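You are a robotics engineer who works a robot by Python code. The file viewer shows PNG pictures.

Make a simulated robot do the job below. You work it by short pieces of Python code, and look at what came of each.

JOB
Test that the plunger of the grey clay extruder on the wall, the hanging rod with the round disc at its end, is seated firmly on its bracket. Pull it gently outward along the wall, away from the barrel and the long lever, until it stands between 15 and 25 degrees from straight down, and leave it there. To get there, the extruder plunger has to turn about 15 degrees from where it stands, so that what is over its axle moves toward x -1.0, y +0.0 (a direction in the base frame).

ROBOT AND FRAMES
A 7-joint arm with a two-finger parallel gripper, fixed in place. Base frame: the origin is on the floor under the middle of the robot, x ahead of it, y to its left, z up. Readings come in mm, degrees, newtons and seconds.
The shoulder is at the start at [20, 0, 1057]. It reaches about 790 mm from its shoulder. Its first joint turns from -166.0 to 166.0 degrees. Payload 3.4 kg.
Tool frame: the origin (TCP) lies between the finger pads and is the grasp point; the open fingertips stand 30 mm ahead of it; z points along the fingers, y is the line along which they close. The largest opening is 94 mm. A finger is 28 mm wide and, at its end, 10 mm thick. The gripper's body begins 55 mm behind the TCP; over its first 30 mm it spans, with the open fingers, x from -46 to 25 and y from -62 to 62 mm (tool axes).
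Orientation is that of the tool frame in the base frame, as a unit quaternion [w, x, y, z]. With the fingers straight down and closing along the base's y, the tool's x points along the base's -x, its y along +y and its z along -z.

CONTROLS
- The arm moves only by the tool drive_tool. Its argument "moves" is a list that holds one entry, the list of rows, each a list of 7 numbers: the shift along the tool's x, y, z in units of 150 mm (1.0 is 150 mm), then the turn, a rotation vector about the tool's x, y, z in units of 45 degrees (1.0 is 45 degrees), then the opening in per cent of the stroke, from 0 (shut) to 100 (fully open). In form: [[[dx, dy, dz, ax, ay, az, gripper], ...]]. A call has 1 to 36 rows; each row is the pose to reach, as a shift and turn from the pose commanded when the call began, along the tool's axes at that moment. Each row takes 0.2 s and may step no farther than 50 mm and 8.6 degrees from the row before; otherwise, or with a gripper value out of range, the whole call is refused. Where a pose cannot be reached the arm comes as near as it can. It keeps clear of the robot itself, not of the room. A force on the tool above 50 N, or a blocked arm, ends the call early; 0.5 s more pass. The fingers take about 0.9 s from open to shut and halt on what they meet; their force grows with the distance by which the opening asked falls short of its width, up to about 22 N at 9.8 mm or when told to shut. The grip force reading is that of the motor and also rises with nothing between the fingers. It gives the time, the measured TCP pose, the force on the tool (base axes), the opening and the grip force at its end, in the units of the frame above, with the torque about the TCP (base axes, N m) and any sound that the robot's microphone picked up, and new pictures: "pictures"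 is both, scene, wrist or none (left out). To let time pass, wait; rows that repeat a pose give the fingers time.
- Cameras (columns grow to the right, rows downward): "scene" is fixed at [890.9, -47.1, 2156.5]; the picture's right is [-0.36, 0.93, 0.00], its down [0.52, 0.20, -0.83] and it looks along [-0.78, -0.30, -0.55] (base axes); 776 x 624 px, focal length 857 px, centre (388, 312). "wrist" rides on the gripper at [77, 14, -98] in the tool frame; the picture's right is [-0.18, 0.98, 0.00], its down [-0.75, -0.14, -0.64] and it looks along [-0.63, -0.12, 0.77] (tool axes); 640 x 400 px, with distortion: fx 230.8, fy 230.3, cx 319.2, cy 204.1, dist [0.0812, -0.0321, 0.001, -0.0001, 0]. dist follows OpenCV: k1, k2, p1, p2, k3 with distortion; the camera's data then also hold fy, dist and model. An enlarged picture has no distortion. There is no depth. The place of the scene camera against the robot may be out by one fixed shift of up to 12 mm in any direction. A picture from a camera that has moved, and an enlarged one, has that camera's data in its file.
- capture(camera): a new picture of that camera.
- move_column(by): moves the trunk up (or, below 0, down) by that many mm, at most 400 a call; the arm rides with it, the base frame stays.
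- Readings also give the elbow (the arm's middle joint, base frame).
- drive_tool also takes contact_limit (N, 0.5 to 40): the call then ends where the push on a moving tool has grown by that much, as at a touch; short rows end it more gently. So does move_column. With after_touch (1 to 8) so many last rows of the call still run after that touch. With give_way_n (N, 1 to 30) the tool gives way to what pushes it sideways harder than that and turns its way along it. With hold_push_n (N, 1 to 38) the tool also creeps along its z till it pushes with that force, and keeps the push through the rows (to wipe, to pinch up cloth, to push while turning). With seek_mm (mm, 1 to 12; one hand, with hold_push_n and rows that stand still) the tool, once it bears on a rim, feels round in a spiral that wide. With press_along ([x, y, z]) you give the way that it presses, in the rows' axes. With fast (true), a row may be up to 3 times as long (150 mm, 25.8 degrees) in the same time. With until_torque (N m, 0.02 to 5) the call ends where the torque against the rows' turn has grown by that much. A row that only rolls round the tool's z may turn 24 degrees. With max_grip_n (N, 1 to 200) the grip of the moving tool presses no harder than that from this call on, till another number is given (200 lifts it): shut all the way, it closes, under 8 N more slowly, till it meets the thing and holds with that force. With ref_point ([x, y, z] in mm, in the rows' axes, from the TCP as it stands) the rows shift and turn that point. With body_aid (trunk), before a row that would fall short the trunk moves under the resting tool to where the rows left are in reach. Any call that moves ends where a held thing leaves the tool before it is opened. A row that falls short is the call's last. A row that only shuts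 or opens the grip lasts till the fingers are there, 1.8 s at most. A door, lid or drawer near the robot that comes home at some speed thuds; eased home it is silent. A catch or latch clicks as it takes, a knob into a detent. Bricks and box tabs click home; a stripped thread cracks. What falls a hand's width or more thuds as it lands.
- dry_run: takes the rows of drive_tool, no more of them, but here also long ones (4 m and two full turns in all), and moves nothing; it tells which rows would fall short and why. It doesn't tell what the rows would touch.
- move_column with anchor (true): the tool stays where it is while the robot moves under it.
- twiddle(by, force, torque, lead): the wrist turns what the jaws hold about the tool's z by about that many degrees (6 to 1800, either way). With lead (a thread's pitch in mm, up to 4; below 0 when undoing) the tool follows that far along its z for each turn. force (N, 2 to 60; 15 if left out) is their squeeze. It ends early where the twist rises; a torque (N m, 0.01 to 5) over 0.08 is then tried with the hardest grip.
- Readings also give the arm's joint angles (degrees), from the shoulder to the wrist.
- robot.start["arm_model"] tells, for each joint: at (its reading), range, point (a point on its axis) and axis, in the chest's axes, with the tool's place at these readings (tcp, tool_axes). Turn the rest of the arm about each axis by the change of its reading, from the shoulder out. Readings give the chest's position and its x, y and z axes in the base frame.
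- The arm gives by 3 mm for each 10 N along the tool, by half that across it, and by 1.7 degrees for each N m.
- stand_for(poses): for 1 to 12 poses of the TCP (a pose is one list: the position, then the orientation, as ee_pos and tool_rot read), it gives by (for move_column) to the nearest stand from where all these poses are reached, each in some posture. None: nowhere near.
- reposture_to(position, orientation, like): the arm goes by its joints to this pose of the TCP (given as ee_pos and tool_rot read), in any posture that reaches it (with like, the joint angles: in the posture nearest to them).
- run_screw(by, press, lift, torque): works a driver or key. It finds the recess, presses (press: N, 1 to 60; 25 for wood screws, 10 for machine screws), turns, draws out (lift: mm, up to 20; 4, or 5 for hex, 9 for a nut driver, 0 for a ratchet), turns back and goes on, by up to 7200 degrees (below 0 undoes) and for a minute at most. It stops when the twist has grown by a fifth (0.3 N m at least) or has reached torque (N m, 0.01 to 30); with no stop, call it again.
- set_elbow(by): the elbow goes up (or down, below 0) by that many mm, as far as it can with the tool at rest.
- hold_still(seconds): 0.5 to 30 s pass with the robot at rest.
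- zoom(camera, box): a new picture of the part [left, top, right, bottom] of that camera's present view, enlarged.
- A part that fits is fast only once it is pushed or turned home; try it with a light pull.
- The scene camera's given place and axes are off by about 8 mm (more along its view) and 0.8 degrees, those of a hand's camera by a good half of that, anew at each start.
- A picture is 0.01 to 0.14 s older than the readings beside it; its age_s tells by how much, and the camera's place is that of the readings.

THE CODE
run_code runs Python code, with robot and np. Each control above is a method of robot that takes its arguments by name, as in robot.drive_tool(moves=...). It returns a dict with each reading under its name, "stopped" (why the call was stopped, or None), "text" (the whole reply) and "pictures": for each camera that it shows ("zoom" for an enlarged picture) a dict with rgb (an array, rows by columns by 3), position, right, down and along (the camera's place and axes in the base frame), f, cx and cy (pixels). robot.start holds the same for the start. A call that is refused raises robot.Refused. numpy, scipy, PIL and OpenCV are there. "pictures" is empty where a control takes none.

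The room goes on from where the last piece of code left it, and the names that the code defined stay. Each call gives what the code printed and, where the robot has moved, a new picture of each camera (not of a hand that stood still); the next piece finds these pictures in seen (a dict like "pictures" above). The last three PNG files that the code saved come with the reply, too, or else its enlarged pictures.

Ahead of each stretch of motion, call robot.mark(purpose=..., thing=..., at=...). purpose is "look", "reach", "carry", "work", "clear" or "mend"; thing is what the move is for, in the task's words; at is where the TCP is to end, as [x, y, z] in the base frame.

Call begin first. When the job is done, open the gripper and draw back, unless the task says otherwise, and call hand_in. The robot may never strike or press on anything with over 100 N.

Request:
begin()

```text
The code runs in /workdir/runs/start0.
time: 0.0
ee_pos: [347.9, -49.7, 1272.3]
tool_rot: [-0.001, 0.0, 1.0, -0.001]
wrist_force: [-0.3, -0.4, 0.2]
ft_torque: [0.0, 0.04, 0.01]
width: 93.9
finger_force: 0.0
joint angles: [23.1, 11.8, 16.5, 60.7, -10.8, 108.4, 3.3]
elbow: [113.7, -32.1, 1364.6]
trunk travel left (down, up): [-176.0, 209.0]
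chest position: [1.7, 0.6, 1057.5]
chest axes: [[1.0, 0.0, -0.0011], [0.0, 1.0, -0.0005], [0.0011, 0.0005, 1.0]]
at 0 s; pictures: scene, wrist
```

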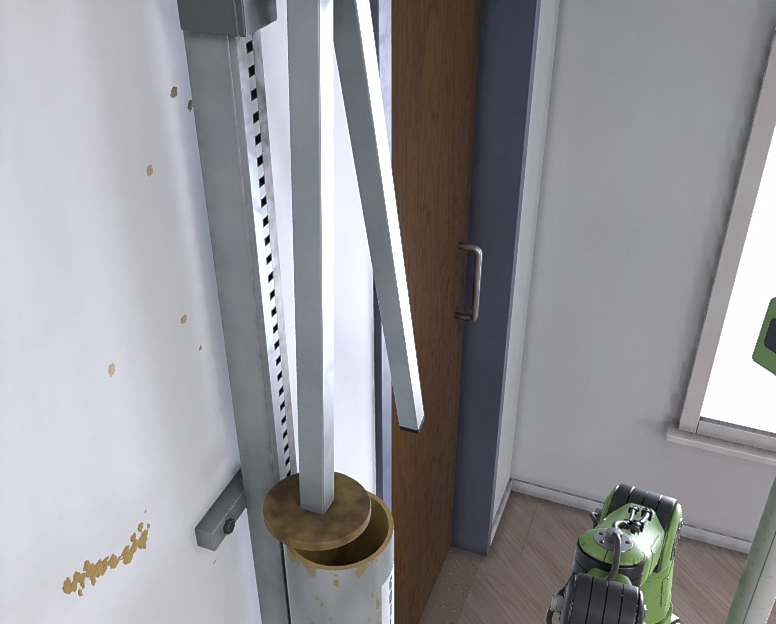

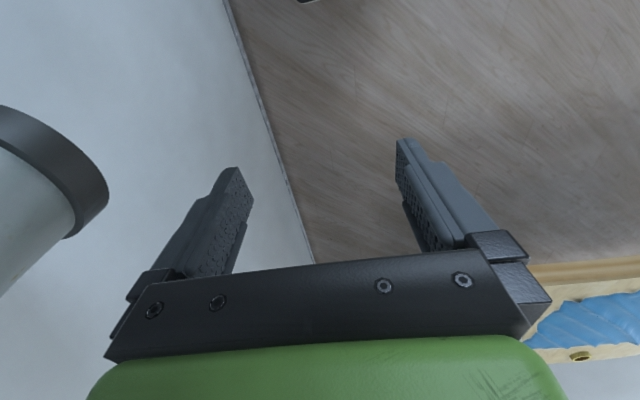

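```python
s=robot.start
for k,v in s.items():
    if k!='pictures': print(k,v)
for c,p in s['pictures'].items():
    print(c,{k:v for k,v in p.items() if k!='rgb'})
from PIL import Image
Image.fromarray(s['pictures']['scene']['rgb']).resize((1552,1248),Image.LANCZOS).save('scene0.png')
Image.fromarray(s['pictures']['wrist']['rgb']).resize((1280,800),Image.LANCZOS).save('wrist0.png')
```

```text
stopped None
text time: 0.0
ee_pos: [347.9, -49.7, 1272.3]
tool_rot: [-0.001, 0.0, 1.0, -0.001]
wrist_force: [-0.3, -0.4, 0.2]
ft_torque: [0.0, 0.04, 0.01]
width: 93.9
finger_force: 0.0
joint angles: [23.1, 11.8, 16.5, 60.7, -10.8, 108.4, 3.3]
elbow: [113.7, -32.1, 1364.6]
trunk travel left (down, up): [-176.0, 209.0]
chest position: [1.7, 0.6, 1057.5]
chest axes: [[1.0, 0.0, -0.0011], [0.0, 1.0, -0.0005], [0.0011, 0.0005, 1.0]]
time 0.0
ee_pos [347.9, -49.7, 1272.3]
tool_rot [-0.001, 0.0, 1.0, -0.001]
wrist_force [-0.3, -0.4, 0.2]
ft_torque [0.0, 0.04, 0.01]
width 93.9
finger_force 0.0
joint angles [23.1, 11.8, 16.5, 60.7, -10.8, 108.4, 3.3]
elbow [113.7, -32.1, 1364.6]
trunk travel left (down, up) [-176.0, 209.0]
chest position [1.7, 0.6, 1057.5]
chest axes [[1.0, 0.0, -0.0011], [0.0, 1.0, -0.0005], [0.0011, 0.0005, 1.0]]
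arm_model {'at': [23.14, 11.77, 16.54, 60.65, -10.81, 108.36, 3.34], 'range': [[-164.0, 164.0], [-84.0, 118.0], [-147.0, 147.0], [2.0, 147.0], [-84.0, 84.0], [-115.0, 115.0], [-172.0, 172.0]], 'point': [[19.0, -0.5, -153.5], [18.9, -0.5, 0.8], [36.9, -8.3, 95.3], [112.5, -30.2, 309.3], [276.1, -55.4, 399.5], [344.1, -51.4, 422.1], [344.1, -51.4, 352.1]], 'axis': [[0.0011, 0.0005, -1.0], [0.393, 0.9196, 0.0009], [0.1865, -0.0807, 0.9791], [0.1203, 0.991, 0.0587], [0.3153, 0.0179, -0.9488], [-0.0584, 0.9983, -0.0006], [0.0009, -0.0005, -1.0]], 'slides': [False, False, False, False, False, False, False], 'tcp': [344.2, -51.5, 217.1], 'tool_axes': [[-1.0, -0.0001, -0.0009], [-0.0001, 1.0, -0.0005], [0.0009, -0.0005, -1.0]]}
scene {'position': array([ 890.9,  -47.1, 2156.5]), 'right': array([-0.3596,  0.9331,  0.    ]), 'down': array([ 0.5151,  0.1985, -0.8338]), 'along': array([-0.778 , -0.2998, -0.5521]), 'f': 857.2, 'cx': 388.0, 'cy': 312.0, 'age_s': 0.051}
wrist {'position': array([ 269.2,  -36.1, 1370. ]), 'right': array([ 0.1851,  0.9827, -0.0011]), 'down': array([ 0.7539, -0.1413,  0.6417]), 'along': array([ 0.6304, -0.1196, -0.767 ]), 'f': 230.8, 'cx': 319.2, 'cy': 204.1, 'fy': 230.3, 'dist': array([ 0.0812, -0.0321,  0.001 , -0.0001,  0.    ]), 'model': 'radial', 'age_s': 0.053}
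at 0 s; pictures: scene0.png, wrist0.png
```

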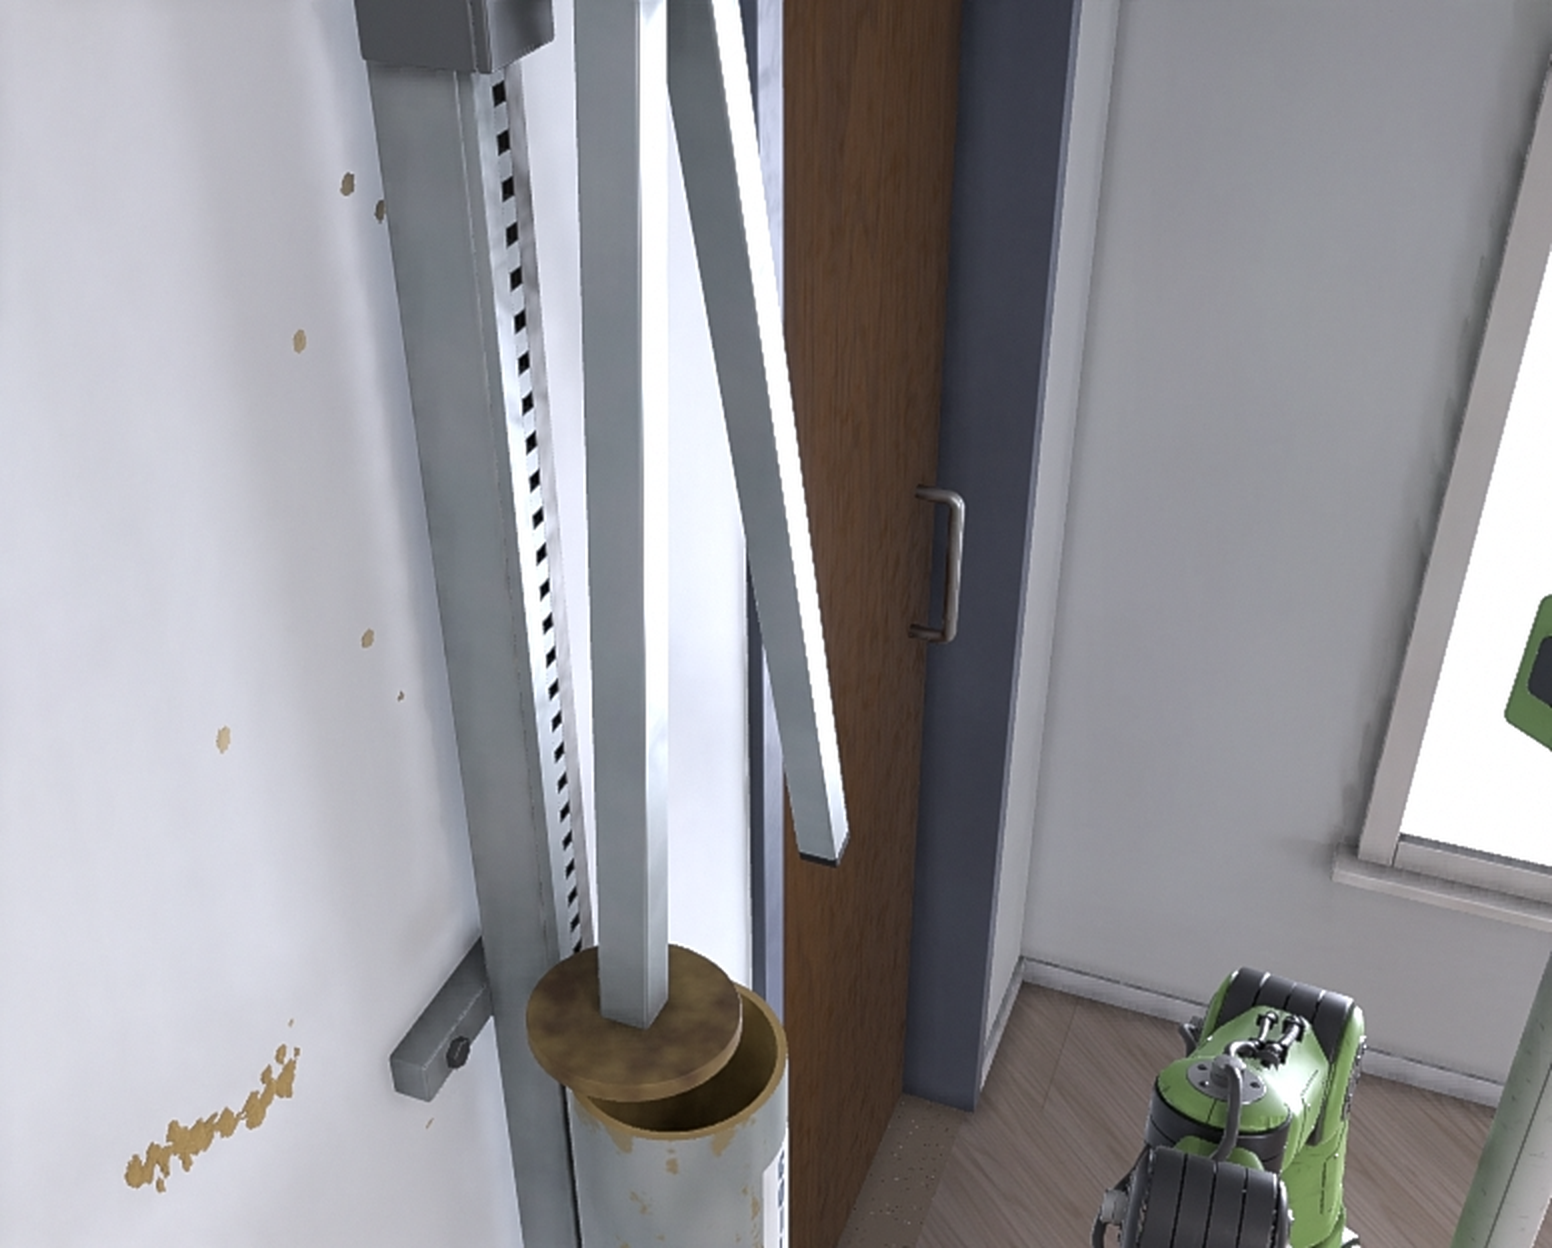

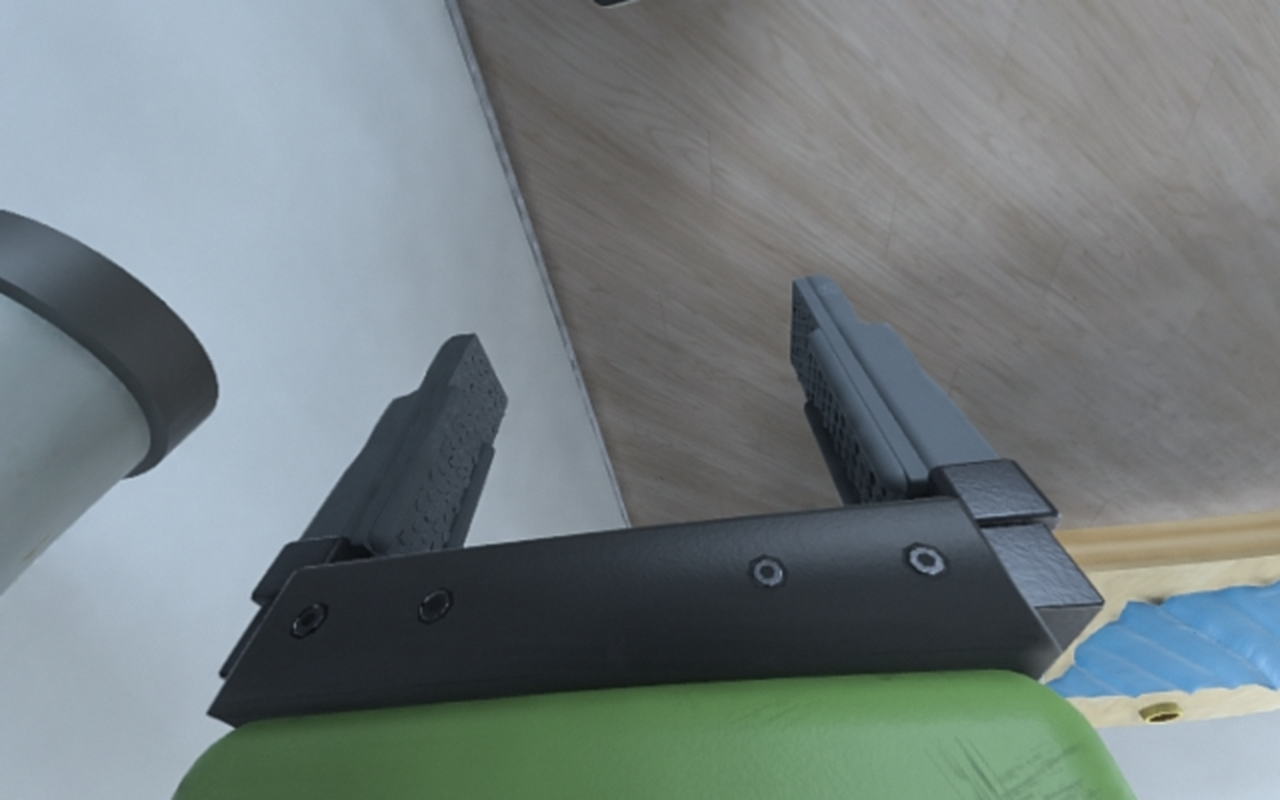

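```python
import cv2
from scipy.spatial.transform import Rotation as Rot
def ray(p,u,v):
    if 'dist' in p and p.get('dist') is not None:
        K=np.array([[p['f'],0,p['cx']],[0,p.get('fy',p['f']),p['cy']],[0,0,1]])
        x,y=cv2.undistortPointsIter(np.array([[[u,v]]],float),K,np.array(p['dist'],float),None,None,(3,100,1e-9))[0,0]
    else:
        x=(u-p['cx'])/p['f'];y=(v-p['cy'])/p['f']
    d=np.array(p['along'])+x*np.array(p['right'])+y*np.array(p['down'])
    return np.array(p['position'],float),d/np.linalg.norm(d)
def hit(p,u,v,ax,val):
    o,d=ray(p,u,v);return o+d*(val-o[ax])/d[ax]
def proj(p,X):
    X=np.atleast_2d(X)-p['position']
    c=np.stack([X@p['right'],X@p['down'],X@p['along']],1)
    x=c[:,0]/c[:,2];y=c[:,1]/c[:,2]
    if p.get('dist') is not None:
        k1,k2,p1,p2,k3=p['dist'];r=x*x+y*y;g=1+k1*r+k2*r*r+k3*r**3
        x,y=x*g+2*p1*x*y+p2*(r+2*x*x),y*g+p1*(r+2*y*y)+2*p2*x*y
    return np.stack([p['f']*x+p['cx'],p.get('fy',p['f'])*y+p['cy']],1)
np.set_printoptions(precision=3,suppress=True)
S0=s['pictures']['scene'];W0=s['pictures']['wrist']
for uv in [(229,0),(270,120),(315,262)]: print('wall-floor',hit(W0,*uv,2,0))
for uv in [(452,547),(422,620),(487,555),(512,490),(745,565)]: print('floor',hit(S0,*uv,2,0))
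Z={}
for n,b in dict(a=[180,440,420,624],b=[160,0,400,190]).items():
    Z[n]=robot.zoom(camera='scene',box=b)['pictures']['zoom']
    print({k:v for k,v in Z[n].items() if k!='rgb'},Z[n]['rgb'].shape)
Z['w']=robot.zoom(camera='wrist',box=[0,60,200,340])['pictures']['zoom']
print({k:v for k,v in Z['w'].items() if k!='rgb'},Z['w']['rgb'].shape)
```

```text
wall-floor [ 186.544 -419.658    0.   ]
wall-floor [ 707.515 -414.16     0.   ]
wall-floor [2111.118 -426.164    0.   ]
floor [-942.27 -532.48    0.  ]
floor [-646.498 -531.897    0.   ]
floor [-951.187 -418.42     0.   ]
floor [-1259.105  -414.628     0.   ]
floor [-1204.918   351.126     0.   ]
{'position': array([ 890.9,  -47.1, 2156.5]), 'right': array([-0.36 ,  0.933,  0.   ]), 'down': array([ 0.515,  0.199, -0.834]), 'along': array([-0.778, -0.3  , -0.552]), 'f': 2771.7, 'cx': 672.5, 'cy': -384.8, 'age_s': 0.051} (624, 776, 3)
{'position': array([ 890.9,  -47.1, 2156.5]), 'right': array([-0.36 ,  0.933,  0.   ]), 'down': array([ 0.515,  0.199, -0.834]), 'along': array([-0.778, -0.3  , -0.552]), 'f': 2771.7, 'cx': 737.2, 'cy': 1008.8, 'age_s': 0.051} (624, 776, 3)
{'position': array([ 269.2,  -36.1, 1370. ]), 'right': array([ 0.185,  0.983, -0.001]), 'down': array([ 0.754, -0.141,  0.642]), 'along': array([ 0.63 , -0.12 , -0.767]), 'f': 334.6, 'cx': 518.1, 'cy': 205.5, 'age_s': 0.053} (397, 640, 3)
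at 0 s; pictures: 002_zoom.png, 003_zoom.png, 004_zoom.png
```

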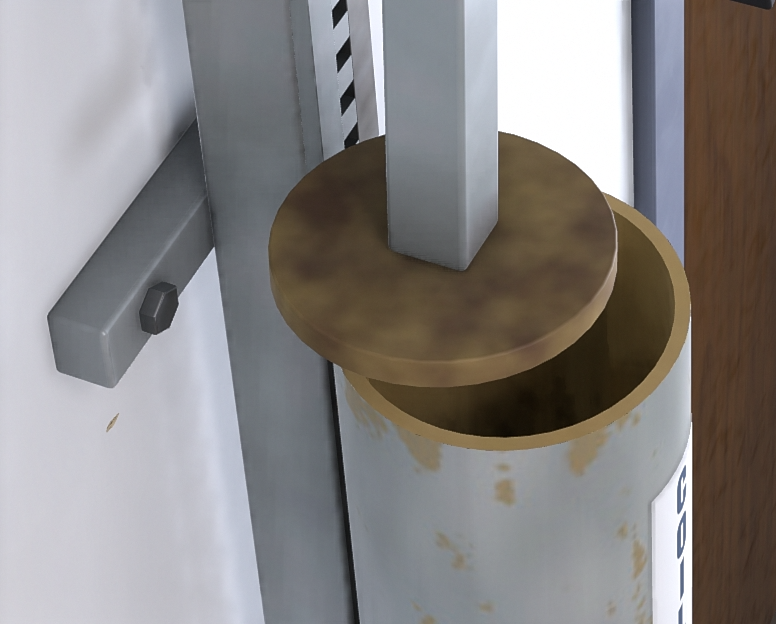

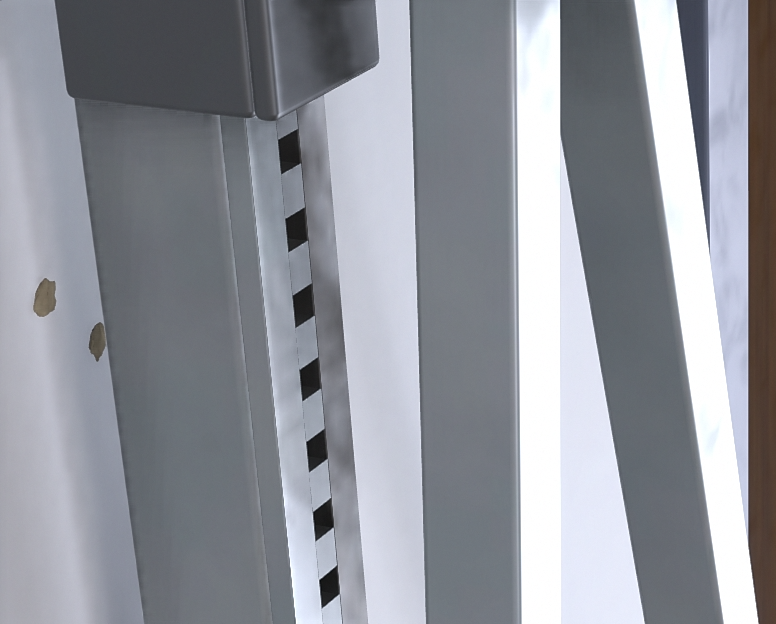

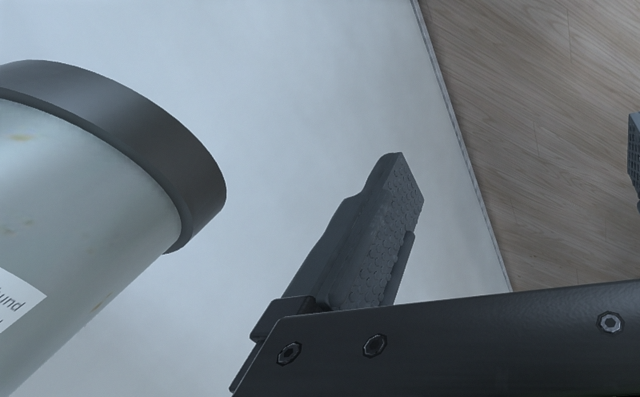

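```python
from scipy.optimize import least_squares
def sd(p,uv,c):
    o,d=ray(p,*uv);d=d[:2]/np.linalg.norm(d[:2]);w=c-o[:2];return d[0]*w[1]-d[1]*w[0]
obs=[(Z['a'],(338,400)),(Z['a'],(358,620)),(Z['a'],(691,310)),(Z['a'],(692,450)),(Z['w'],(164,254)),(Z['w'],(10,395))]
r=least_squares(lambda q:[abs(sd(p,uv,q[:2]))-q[2] for p,uv in obs],[330,-300,55]);print(r.x,r.fun)
bx,by,br=r.x
for y in [by]:
    print('disc ctr',hit(Z['a'],443,245,1,y))
    print('barrel top',hit(Z['a'],511,315,1,y))
    for uv in [(463,268),(460,100),(458,0)]: print('rod corner',hit(Z['a'],*uv,1,y+12))
    for uv in [(521,620),(518,300),(516,0)]: print('rod corner',hit(Z['b'],*uv,1,y+12))
    for uv in [(388,247),(383,0)]: print('rod corner back',hit(Z['a'],*uv,1,y-12))
    for uv in [(427,620),(409,0)]: print('rod corner back',hit(Z['b'],*uv,1,y-12))
    for uv in [(498,222),(497,0)]: print('rod corner -x',hit(Z['a'],*uv,1,y+12))
    for uv in [(561,620),(561,0)]: print('rod corner -x',hit(Z['b'],*uv,1,y+12))
    for uv in [(418,428),(356,0)]: print('lever',hit(S0,*uv,1,y+12))
print('bracket',hit(Z['a'],48,316,1,-428),hit(Z['a'],56,372,1,-428))
```

```text
[ 334.715 -316.554   57.642] [-0.277  0.277 -0.29   0.29   0.231 -0.232]
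disc ctr [ 378.564 -316.554 1554.567]
barrel top [ 335.252 -316.554 1480.661]
rod corner [ 390.039 -304.554 1560.974]
rod corner [ 385.862 -304.554 1622.7  ]
rod corner [ 383.653 -304.554 1657.326]
rod corner [ 362.267 -304.554 1876.73 ]
rod corner [ 356.23  -304.554 1950.908]
rod corner [ 350.767 -304.554 2013.146]
rod corner back [ 389.844 -328.554 1560.251]
rod corner back [ 381.647 -328.554 1648.062]
rod corner back [ 363.258 -328.554 1873.05 ]
rod corner back [ 352.593 -328.554 2011.481]
rod corner -x [ 365.85  -304.554 1556.237]
rod corner -x [ 359.621 -304.554 1637.545]
rod corner -x [ 340.418 -304.554 1866.994]
rod corner -x [ 328.313 -304.554 2008.111]
lever [ 118.503 -304.554 1444.047]
lever [ 288.487 -304.554 1999.188]
bracket [ 421.463 -428.    1524.565] [ 422.394 -428.    1501.055]
at 0 s; pictures: none, as the robot has not moved
```

```python
for n,uv,y in [('post front +x corner low',(Z['a'],322,150),-374),('post front +x corner up',(Z['b'],247,120),-374),('post front -x up',(Z['b'],324,100),-374),('sleeve',(Z['b'],275,120),-368)]:
    print(n,hit(*uv,1,y))
PIV=np.array([334.7,-316.5,2060.])
def q_of(R):
    q=Rot.from_matrix(R).as_quat();return [q[3],q[0],q[1],q[2]]
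def R_of(q): return Rot.from_quat([q[1],q[2],q[3],q[0]]).as_matrix()
def gpose(th,psi,Rr=415,back=8,piv=None):
    piv=PIV if piv is None else piv
    th,psi=np.radians([th,psi])
    d=np.array([np.sin(th),0,-np.cos(th)]);n=np.array([np.cos(th),0,np.sin(th)])
    z=np.sin(psi)*n+np.cos(psi)*np.array([0,-1,0]);R=np.stack([d,np.cross(z,d),z],1)
    return piv+Rr*d-back*z,R
for psi in [0,15,30,45]:
  for Rr in [415,455]:
    ps=[gpose(5,psi,Rr,120),gpose(5,psi,Rr),gpose(13,psi,Rr),gpose(22,psi,Rr),gpose(22,psi,Rr,120)]
    r=robot.stand_for(poses=[list(map(float,list(p)+q_of(R))) for p,R in ps]);print(psi,Rr,r['text'])
```

```text
post front +x corner low [ 345.512 -374.    1542.334]
post front +x corner up [ 346.822 -374.    1980.378]
post front -x up [ 311.494 -374.    1975.723]
sleeve [ 344.863 -368.    1980.471]
0 415 by: None
0 455 by: None
15 415 by: None
15 455 by: None
30 415 by: 200.0
30 455 by: 200.0
45 415 by: 200.0
45 455 by: 200.0
at 0 s; pictures: scene, wrist
```

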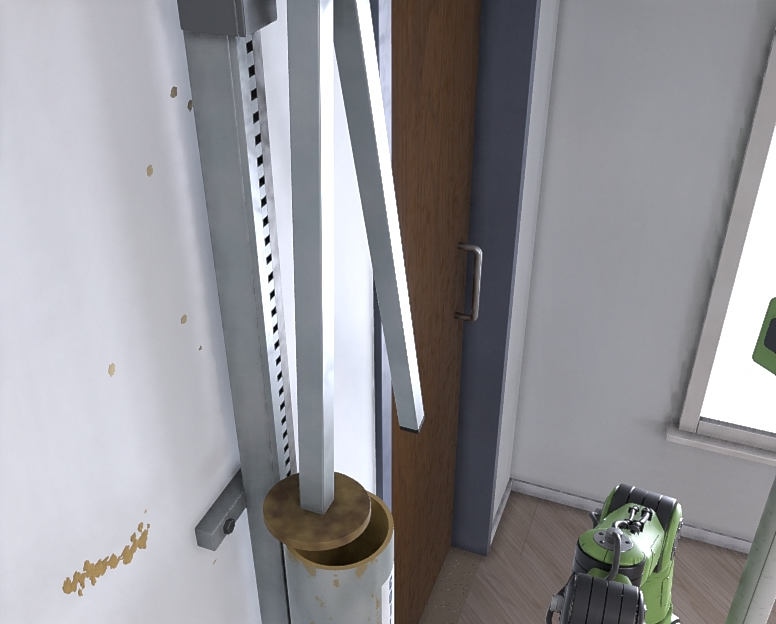

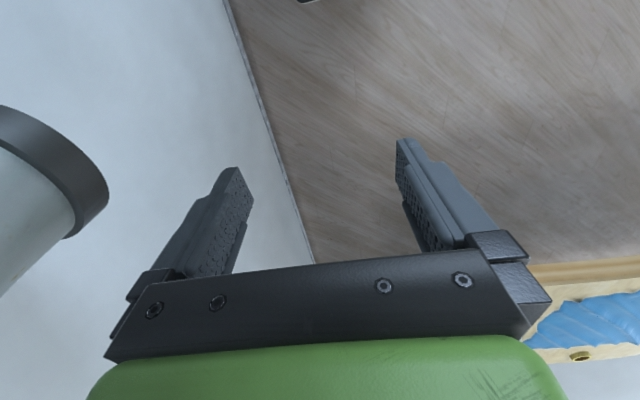

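```python
M=s['arm_model'];q0=np.array(M['at']);PT=np.array(M['point']);AX=np.array(M['axis']);RG=np.array(M['range'])
def fk(q,chest):
    R=np.eye(3);t=np.zeros(3);pts=[]
    for i in range(7):
        pts.append(R@PT[i]+t+chest)
        Ri=Rot.from_rotvec(AX[i]*np.radians(q[i]-q0[i])).as_matrix()
        t=t+R@(PT[i]-Ri@PT[i]);R=R@Ri
    return R@np.array(M['tcp'])+t+chest,R@np.array(M['tool_axes']).T,np.array(pts)
def ik(p,R,q,chest):
    def f(x):
        a,B,_=fk(x,chest);return np.r_[a-p,300*Rot.from_matrix(B@R.T).as_rotvec(),0.05*(x-q)]
    r=least_squares(f,np.clip(q,RG[:,0]+.1,RG[:,1]-.1),bounds=(RG[:,0],RG[:,1]));return r.x,np.linalg.norm(r.fun[:6])
from scipy.spatial.transform import Slerp
def path(p0,R0,p1,R1,n,via=None,ease=True):
    sl=Slerp([0,1],Rot.from_matrix([R0,R1]));out=[]
    for i in range(1,n+1):
        t=i/n
        if ease: t=0.5*t+0.5*(3*t*t-2*t**3)
        p=p0+(p1-p0)*t if via is None else (1-t)**2*p0+2*t*(1-t)*via+t*t*p1
        out.append((p,sl(t).as_matrix()))
    return out
chest=np.array(s['chest position'])+[0,0,200]
p0=np.array(s['ee_pos'])+[0,0,200];R0=R_of(s['tool_rot'])
for psi in [35,45]:
    pp,Rp=gpose(5,psi,420,130)
    P=path(p0,R0,pp,Rp,20,via=np.array([270,-110,1600.]))[1::2]+[gpose(5,psi,420),gpose(13,psi,420),gpose(20,psi,420),gpose(20,psi,420,130)]
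    q=q0.copy();print(psi,np.degrees(Rot.from_matrix(R0.T@Rp).magnitude()))
    for p,R in P:
        q,e=ik(p,R,q,chest);_,_,pts=fk(q,chest)
        print(p.round(),q.round(),round(e,1),'elb',pts[3].round(),'j5',pts[4].round(),'j6',pts[5].round(),'cam',(p+R@[77,14,-98]).round())
```

```text
35 106.41579617696115
[ 338.  -58. 1488.] [ 23.   7.  13.  63. -15. 104.   7.] 0.0 elb [  92.  -22. 1573.] j5 [ 252.  -53. 1668.] j6 [ 319.  -47. 1692.] cam [ 253.  -35. 1578.]
[ 327.  -69. 1509.] [ 24.   2.   9.  65. -24.  99.  15.] 0.0 elb [  64.  -14. 1579.] j5 [ 216.  -56. 1682.] j6 [ 282.  -44. 1707.] cam [ 233.  -35. 1585.]
[ 315.  -83. 1532.] [ 32.  -1.   8.  64. -48.  94.  35.] 0.2 elb [  45.  -10. 1581.] j5 [ 181.  -70. 1697.] j6 [ 242.  -38. 1718.] cam [ 213.  -36. 1589.]
[ 304. -101. 1555.] [ 35.   1.   3.  53. -84.  91.  69.] 0.3 elb [  52.  -21. 1580.] j5 [ 162.  -90. 1717.] j6 [ 205.  -32. 1721.] cam [ 200.  -40. 1589.]
[ 296. -120. 1577.] [ -77.   16. -147.   62.  -84.   60.   52.] 4.1 elb [  52.   56. 1576.] j5 [ 111.  -46. 1723.] j6 [ 180.  -28. 1717.] cam [ 194.  -47. 1585.]
[ 292. -140. 1596.] [ -64.   19. -147.   58.  -84.   49.   54.] 27.3 elb [  71.   61. 1572.] j5 [ 108.  -33. 1731.] j6 [ 180.  -32. 1724.] cam [ 198.  -58. 1578.]
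[ 290. -161. 1611.] [ -51.   21. -147.   53.  -84.   38.   58.] 49.4 elb [  91.   57. 1569.] j5 [ 113.  -26. 1737.] j6 [ 183.  -41. 1729.] cam [ 210.  -73. 1571.]
[ 291. -181. 1622.] [-113.   27. -147.   98.   13.   29.    8.] 25.1 elb [ -11.  119. 1558.] j5 [ 137.   34. 1638.] j6 [ 184.  -15. 1661.] cam [ 226.  -91. 1563.]
[ 294. -197. 1630.] [-105.   30. -147.  104.    8.   17.   15.] 14.2 elb [   3.  135. 1552.] j5 [ 139.   24. 1622.] j6 [ 184.  -29. 1639.] cam [ 244. -108. 1558.]
[ 297. -210. 1635.] [ -99.   31. -147.  107.    4.    8.   20.] 2.0 elb [  16.  143. 1549.] j5 [ 140.   15. 1612.] j6 [ 182.  -41. 1625.] cam [ 259. -122. 1554.]
[ 367. -310. 1641.] [-105.    3. -133.   89.   27.    1.    5.] 0.1 elb [  46.    1. 1581.] j5 [ 208.  -83. 1626.] j6 [ 249. -142. 1631.] cam [ 329. -222. 1561.]
[ 425. -310. 1650.] [-125.  -11. -131.   76.   47.   -9.   -0.] 0.1 elb [  90.  -55. 1570.] j5 [ 268.  -84. 1625.] j6 [ 310. -142. 1623.] cam [ 398. -222. 1565.]
[ 474. -310. 1664.] [-140.  -23. -134.   58.   53.  -16.   -6.] 0.1 elb [ 148.  -75. 1546.] j5 [ 318.  -87. 1628.] j6 [ 363. -142. 1624.] cam [ 458. -222. 1576.]
[ 408. -210. 1640.] [-141.   -5. -132.   89.   66.  -15.   17.] 0.1 elb [  74.  -11. 1577.] j5 [ 259.   18. 1605.] j6 [ 298.  -42. 1600.] cam [ 393. -122. 1552.]
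45 102.8203610864345
[ 338.  -58. 1488.] [ 24.   7.  14.  63. -13. 104.   5.] 0.0 elb [  91.  -22. 1574.] j5 [ 251.  -53. 1668.] j6 [ 318.  -49. 1692.] cam [ 253.  -37. 1578.]
[ 326.  -69. 1509.] [ 26.   1.  11.  67. -18.  98.   8.] 0.0 elb [  60.  -12. 1579.] j5 [ 213.  -53. 1682.] j6 [ 279.  -48. 1707.] cam [ 231.  -39. 1584.]
[ 314.  -84. 1532.] [ 37.  -5.  14.  70. -25.  90.  12.] 0.1 elb [  28.    5. 1582.] j5 [ 170.  -52. 1691.] j6 [ 237.  -47. 1718.] cam [ 210.  -43. 1589.]
[ 302. -103. 1555.] [ 44. -13.  13.  76. -25.  80.  10.] 0.0 elb [  -1.   32. 1580.] j5 [ 130.  -42. 1694.] j6 [ 196.  -46. 1721.] cam [ 193.  -50. 1589.]
[ 292. -124. 1576.] [ 50. -19.  10.  82. -24.  67.   7.] 0.0 elb [ -22.   60. 1574.] j5 [  97.  -32. 1687.] j6 [ 162.  -46. 1715.] cam [ 184.  -60. 1585.]
[ 285. -146. 1595.] [ 54. -24.   8.  90. -21.  53.   6.] 0.0 elb [ -35.   84. 1566.] j5 [  76.  -24. 1674.] j6 [ 138.  -49. 1700.] cam [ 183.  -75. 1578.]
[ 281. -169. 1610.] [ 57. -27.   7.  97. -18.  39.   5.] 0.0 elb [ -41.  101. 1560.] j5 [  67.  -20. 1657.] j6 [ 126.  -54. 1679.] cam [ 190.  -93. 1570.]
[ 279. -191. 1621.] [ 59. -29.   8. 103. -14.  24.   6.] 0.0 elb [ -40.  110. 1557.] j5 [  68.  -20. 1640.] j6 [ 124.  -62. 1657.] cam [ 202. -112. 1562.]
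[ 279. -210. 1629.] [ 61. -29.  10. 108. -11.  12.   8.] 0.0 elb [ -35.  113. 1557.] j5 [  75.  -24. 1625.] j6 [ 128.  -71. 1637.] cam [ 215. -130. 1556.]
[ 280. -225. 1634.] [ 63. -28.  12. 111.  -7.   2.  10.] 0.0 elb [ -29.  111. 1558.] j5 [  85.  -29. 1614.] j6 [ 135.  -80. 1621.] cam [ 227. -145. 1552.]
[ 366. -311. 1641.] [60. -5. 19. 92.  4. -1.  5.] 0.0 elb [  31.    4. 1582.] j5 [ 171. -115. 1625.] j6 [ 221. -166. 1629.] cam [ 313. -232. 1559.]
[ 424. -311. 1649.] [51.  4. 25. 85. 20. -8.  7.] 0.0 elb [  66.  -34. 1577.] j5 [ 232. -115. 1616.] j6 [ 282. -166. 1617.] cam [ 383. -232. 1561.]
[ 473. -311. 1663.] [ 42.  14.  27.  72.  29. -13.   6.] 0.0 elb [ 112.  -61. 1563.] j5 [ 286. -115. 1613.] j6 [ 337. -166. 1614.] cam [ 444. -232. 1571.]
[ 392. -225. 1634.] [ 40.  -7.  27. 104.  36. -19.  22.] 0.0 elb [  25.   16. 1582.] j5 [ 209.  -26. 1590.] j6 [ 256.  -80. 1584.] cam [ 362. -145. 1541.]
at 0 s; pictures: none, as the robot has not moved
```

```python
def rows(P,pc,Rc,g):
    g=np.broadcast_to(g,len(P))
    return [[[*map(float,Rc.T@(p-pc)/150),*map(float,np.degrees(Rot.from_matrix(Rc.T@R).as_rotvec())/45),float(gi)] for (p,R),gi in zip(P,g)]]
def cur(r): return np.array(r['ee_pos']),R_of(r['tool_rot'])
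pp,Rp=gpose(5,45,420,130)
robot.mark(purpose='reach',thing='extruder plunger',at=[float(v) for v in pp])
r=robot.move_column(by=200);print(r['text'])
W1=robot.capture(camera='wrist')['pictures']['wrist']
pc,Rc=cur(r)
P=path(pc,Rc,pp,Rp,17,via=np.array([300,-115,1580.]))
mv=rows(P,pc,Rc,np.linspace(100,70,17))
print(robot.dry_run(moves=mv)['text'])
```

```text
time: 3.0
ee_pos: [347.8, -50.8, 1470.3]
tool_rot: [-0.002, 0.0, 1.0, -0.001]
wrist_force: [-1.0, -0.6, 0.1]
ft_torque: [0.01, -0.01, -0.01]
width: 93.9
finger_force: 0.0
joint angles: [23.2, 11.8, 16.6, 60.9, -11.1, 108.2, 3.6]
elbow: [117.2, -28.3, 1563.5]
trunk travel left (down, up): [-376.0, 9.0]
chest position: [1.1, 0.5, 1256.5]
chest axes: [[1.0, 0.0, -0.0011], [0.0, 1.0, -0.0005], [0.0011, 0.0005, 1.0]]
every row is in reach
at 3 s; pictures: scene, wrist
```

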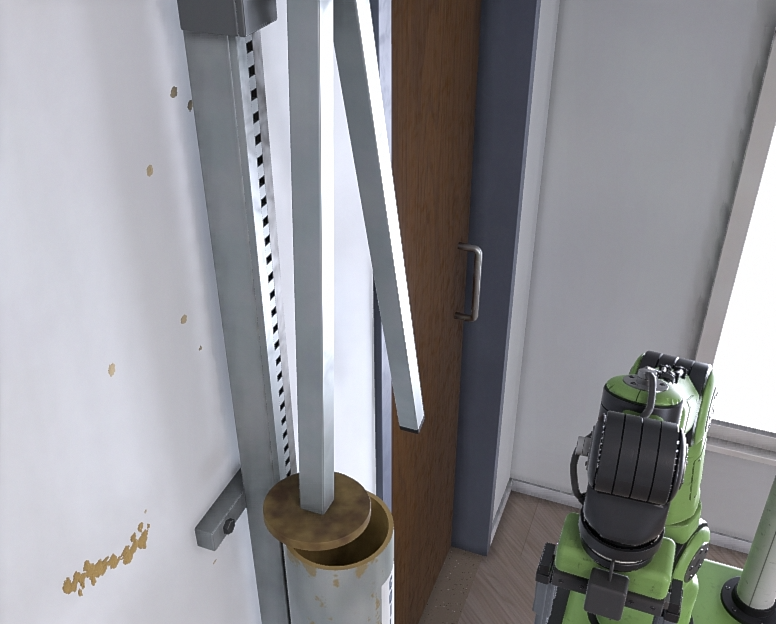

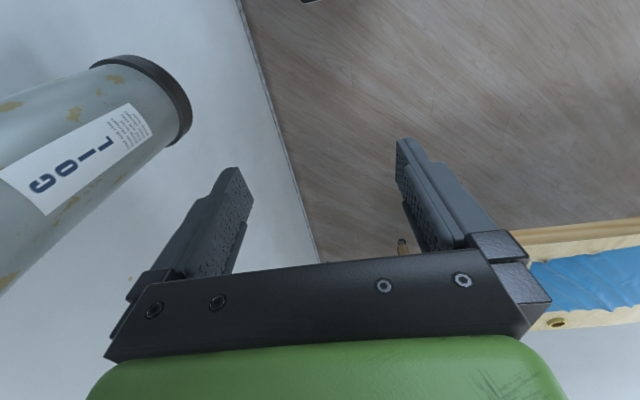

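```python
e=[abs(sd(W1,uv,np.array([bx,by])))-br for uv in [(88,69),(2,97),(165,148),(2,295)]];print(np.round(e,1))
if max(map(abs,e))<15:
    r=robot.drive_tool(moves=mv,pictures='both');print(r['text'])
    W2=r['pictures']['wrist'];S2=r['pictures']['scene']
    Image.fromarray(W2['rgb']).resize((1280,800),Image.LANCZOS).save('wrist2.png')
```

```text
[-1.3 -1.5 -0.3 -0.4]
time: 8.4
ee_pos: [276.0, -224.6, 1635.1]
tool_rot: [0.681, 0.284, 0.624, -0.259]
wrist_force: [0.3, 0.3, 0.5]
ft_torque: [-0.03, -0.02, -0.01]
width: 64.8
finger_force: 0.1
joint angles: [98.4, -32.4, 17.1, 109.2, -37.2, 0.5, 18.2]
elbow: [49.5, 142.5, 1547.4]
joints allow a turn about the tool's z of: [80.0, -200.0]
trunk travel left (down, up): [-376.0, 9.0]
chest position: [1.4, 1.0, 1257.6]
chest axes: [[1.0, 0.0, -0.0005], [0.0, 1.0, -0.0008], [0.0005, 0.0008, 1.0]]
at 8 s; pictures: scene, wrist, wrist2.png
```

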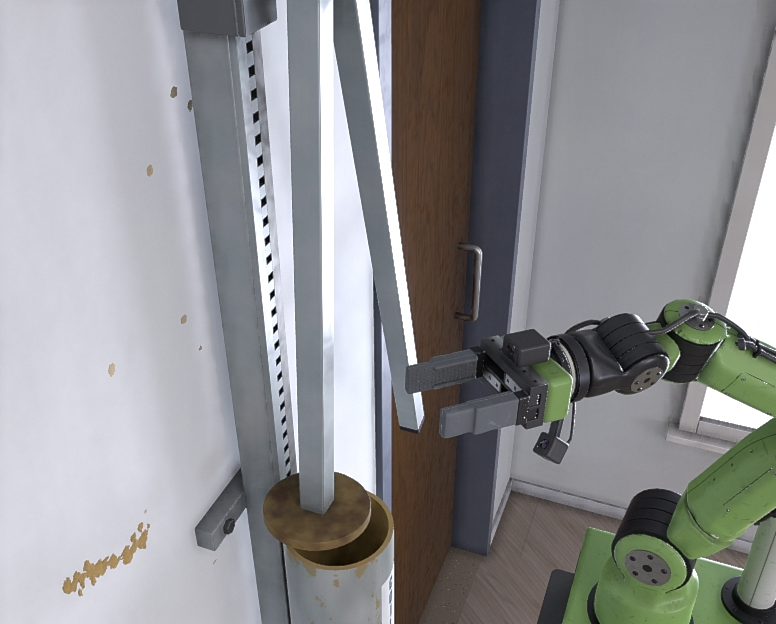

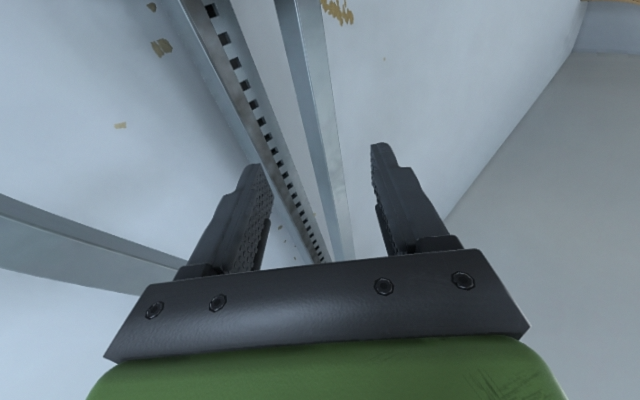

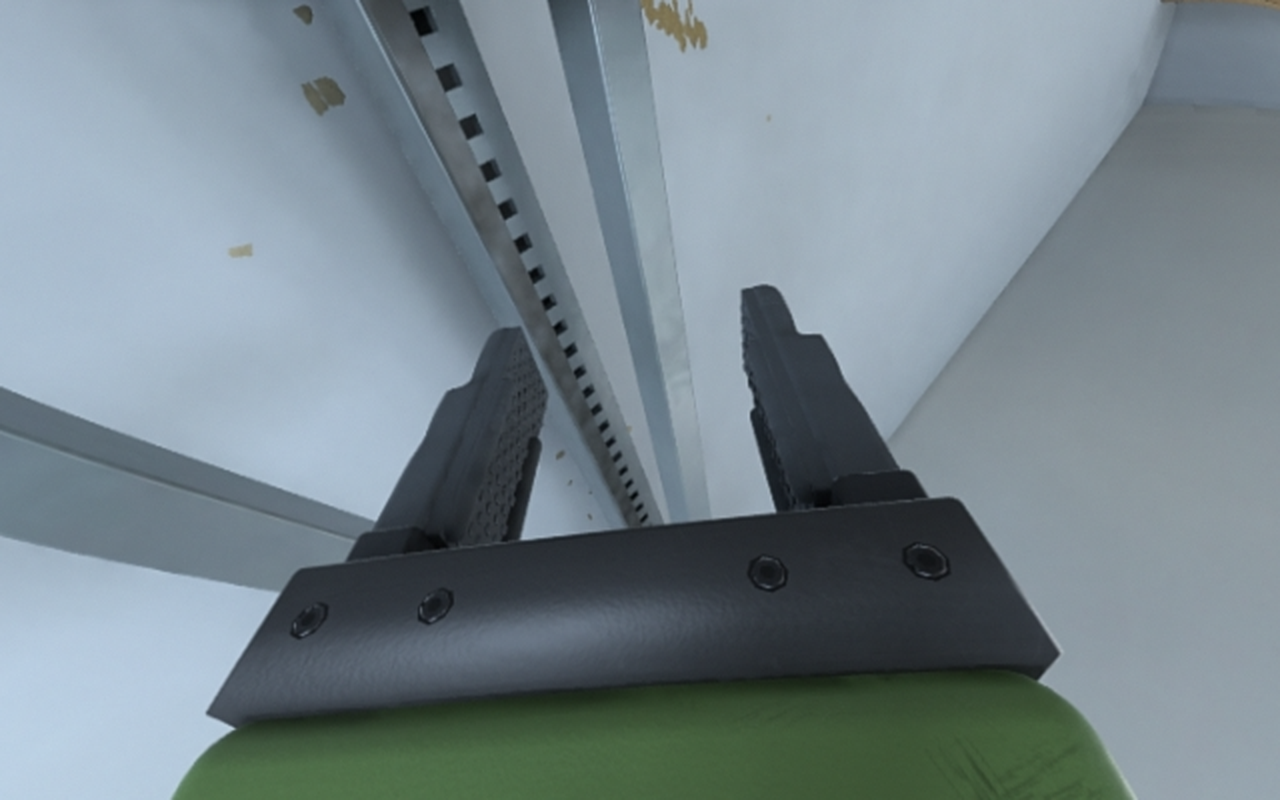

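```python
def ldist(p,uv,a,d):
    o,v=ray(p,*uv);n=np.cross(v,d);return (a-o)@n/np.linalg.norm(n)
def fitbar(obs,x0,z0=1640):
    def f(q):
        th=np.radians(q[2]);d=np.array([np.sin(th),0,-np.cos(th)]);n=np.array([np.cos(th),0,np.sin(th)])
        return [ldist(p,uv,np.array([q[0],q[1],z0])+q[3]*(sx*n+sy*np.array([0,1,0])),d) for p,uv,sx,sy in obs]
    r=least_squares(f,x0);return r.x,r.fun
h=lambda u,v:(u/2-.25,v/2-.25)
obs=[(W2,h(549,0),-1,-1),(W2,h(610,265),-1,-1),(W2,h(668,520),-1,-1),(W2,h(640,0),1,1),(W2,h(677,265),1,1),(W2,h(711,515),1,1),
(Z['a'],(388,247),1,-1),(Z['a'],(383,0),1,-1),(Z['b'],(427,620),1,-1),(Z['b'],(409,0),1,-1),(Z['a'],(498,222),-1,1),(Z['a'],(497,0),-1,1),(Z['b'],(561,620),-1,1),(Z['b'],(561,0),-1,1)]
rod,res=fitbar(obs,[370,-316,5,12]);print(rod,res)
obs=[(W2,h(0,386),1,-1),(W2,h(372,522),1,-1),(W2,h(0,535),-1,1),(W2,h(280,590),-1,1),(Z['b'],(563,140),1,-1),(Z['b'],(645,620),1,-1),(S0,(399,424),1,-1),(S0,(424,416),-1,1),(Z['b'],(677,0),-1,1)]
print(fitbar(obs,[170,-316,-17,12]))
pc,Rc=cur(r)
print(proj(S2,[pc+Rc@v for v in ([0,37,30],[0,-37,30],[77,14,-98])]))
# post's front corner (+x) as a line
def plane(p,a,b):
    o,d1=ray(p,*a);_,d2=ray(p,*b);n=np.cross(d1,d2);n/=np.linalg.norm(n);return n,n@o
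n1,c1=plane(W2,h(423,20),h(606,425));o,d1=ray(Z['b'],289,150);_,d2=ray(Z['a'],347,97);n2=np.cross(d1,d2);n2/=np.linalg.norm(n2)
for z in (1550,1640,1900): print('post holes',np.linalg.solve([n1,n2,[0,0,1]],[c1,n2@o,z]))
print(np.degrees(Rot.from_matrix(Rc.T@Rp).as_rotvec()))
```

```text
[ 366.556 -319.071    5.097   11.932] [-1.087 -0.598  1.035  0.4   -0.214  0.53   0.284  0.45  -0.317 -1.088
  0.817  0.398 -0.122 -0.32 ]
(array([ 174.928, -313.298,  -16.817,   11.499]), array([ 0.166,  1.016, -0.323, -0.99 , -0.271, -0.294, -0.547,  0.904,
        0.436]))
[[435.306 427.06 ]
 [401.43  384.837]
 [532.378 448.04 ]]
post holes [ 333.195 -370.607 1550.   ]
post holes [ 334.006 -370.412 1640.   ]
post holes [ 336.347 -369.851 1900.   ]
[-0.188 -0.038 -0.097]
at 8 s; pictures: none, as the robot has not moved
```

```python
TH0=5.1;RR=410
PIV=np.array([rod[0],rod[1],1640])-RR*np.array([np.sin(np.radians(TH0)),0,-np.cos(np.radians(TH0))]);print(PIV)
pg,Rg=gpose(TH0,45,RR,11);print(pg)
pc,Rc=cur(r)
P=path(pc,Rc,pg,Rg,10)
mv=rows(P,pc,Rc,[66,62]+[59]*8)
print(robot.dry_run(moves=rows(P+[gpose(t,45,RR,11) for t in np.linspace(6,22,9)],pc,Rc,59))['text'])
robot.mark(purpose='reach',thing='extruder plunger',at=[float(v) for v in pg])
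r=robot.drive_tool(moves=mv,pictures='both');print(r['text'])
W3=r['pictures']['wrist']
Image.fromarray(W3['rgb']).resize((1280,800),Image.LANCZOS).save('wrist3.png')
Z['c']=robot.zoom(camera='scene',box=[230,360,470,560])['pictures']['zoom'];Image.fromarray(Z['c']['rgb']).save('z3.png')
```

```text
[ 330.109 -319.071 2048.377]
[ 358.809 -311.293 1639.309]
every row is in reach
time: 11.6
ee_pos: [361.0, -311.2, 1639.9]
tool_rot: [0.683, 0.285, 0.622, -0.258]
wrist_force: [1.0, -0.7, -0.5]
ft_torque: [0.0, -0.02, -0.01]
width: 55.5
finger_force: 0.0
joint angles: [111.7, -12.6, 53.2, 92.9, -12.9, -1.4, 14.9]
elbow: [61.5, 35.8, 1577.3]
joints allow a turn about the tool's z of: [160.0, -210.0]
trunk travel left (down, up): [-376.0, 9.0]
chest position: [1.5, 0.4, 1256.1]
chest axes: [[1.0, 0.0, -0.0007], [0.0, 1.0, -0.0004], [0.0007, 0.0004, 1.0]]
at 12 s; pictures: scene, wrist, wrist3.png, z3.png
```

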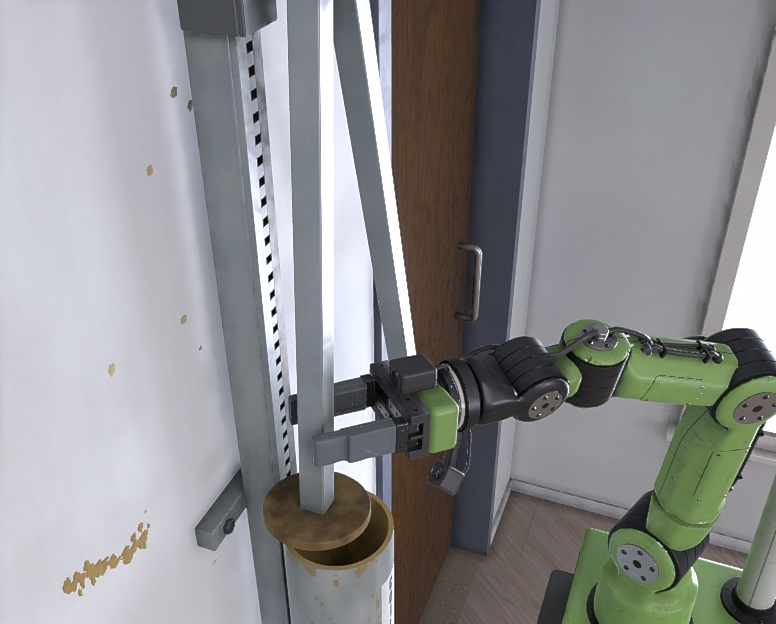

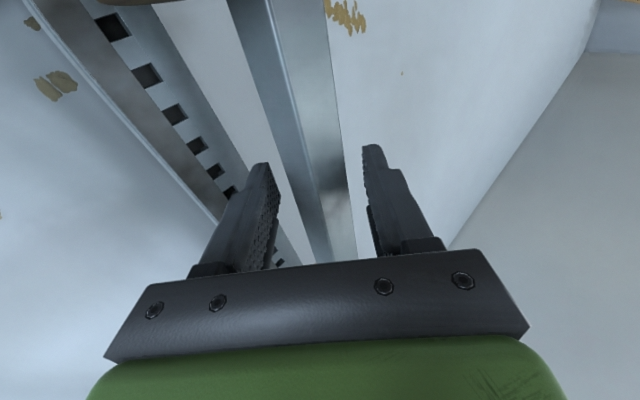

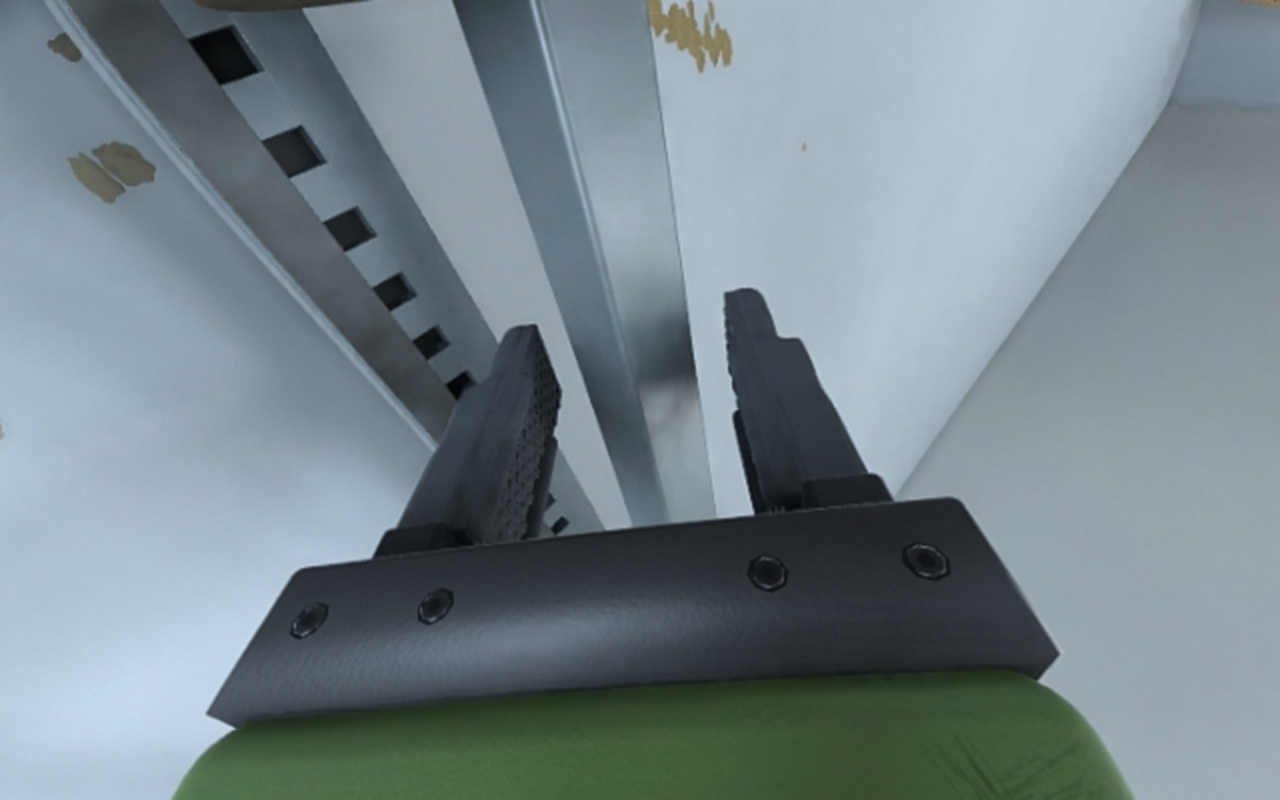

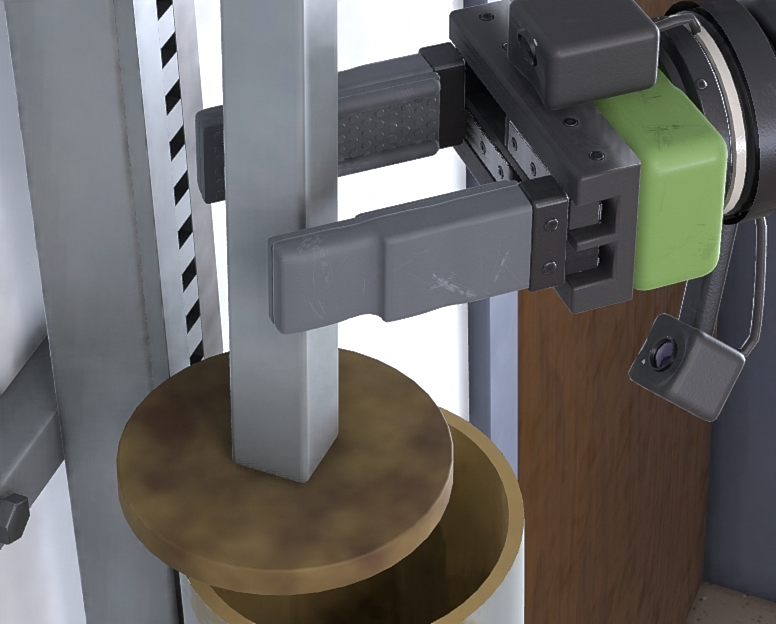

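```python
obs3=[(W3,h(453,0),-1,-1),(W3,h(569,340),-1,-1),(W3,h(632,524),-1,-1),(W3,h(647,0),1,1),(W3,h(690,340),1,1),(W3,h(715,516),1,1)]
obsS=[(Z['a'],(388,247),1,-1),(Z['a'],(383,0),1,-1),(Z['b'],(427,620),1,-1),(Z['b'],(409,0),1,-1),(Z['a'],(498,222),-1,1),(Z['a'],(497,0),-1,1),(Z['b'],(561,620),-1,1),(Z['b'],(561,0),-1,1)]
rod3,res=fitbar(obs3+obsS,[370,-316,5,12]);print(rod3,res)
pc,Rc=cur(r)
print('rod in tool',Rc.T@(np.array([rod3[0],rod3[1],1640])-pc))
print(2*proj(W3,[pc+Rc@v for v in ([14,27.7,30],[14,-27.7,30],[-14,27.7,30],[-14,-27.7,30])]))
```

```text
[ 367.179 -318.552    4.839   11.728] [-0.747 -0.354 -0.399 -0.017  0.689  1.008 -0.345  0.004 -0.296 -0.779
  0.705  0.436  0.345  0.411]
rod in tool [ 0.467 -0.811  9.559]
[[725.057 283.588]
 [544.554 314.894]
 [730.309 361.421]
 [570.005 385.97 ]]
at 12 s; pictures: none, as the robot has not moved
```

```python
r=robot.drive_tool(moves=[[[0,0,0,0,0,0,0]]]);print(r['text'])
```

```text
time: 12.3
ee_pos: [360.8, -311.2, 1639.1]
tool_rot: [0.682, 0.281, 0.624, -0.258]
wrist_force: [-0.4, 1.0, 0.0]
mean force: [0.33, 0.03, 0.26]
ft_torque: [-0.13, 0.06, -0.02]
width: 35.0
finger_force: 22.4
joint angles: [111.6, -12.2, 53.3, 92.6, -13.2, -1.4, 14.2]
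elbow: [64.1, 34.0, 1576.1]
joints allow a turn about the tool's z of: [160.0, -210.0]
trunk travel left (down, up): [-376.0, 9.0]
chest position: [1.5, 0.4, 1256.1]
chest axes: [[1.0, 0.0, -0.0007], [0.0, 1.0, -0.0004], [0.0007, 0.0004, 1.0]]
at 12 s; pictures: scene, wrist
```

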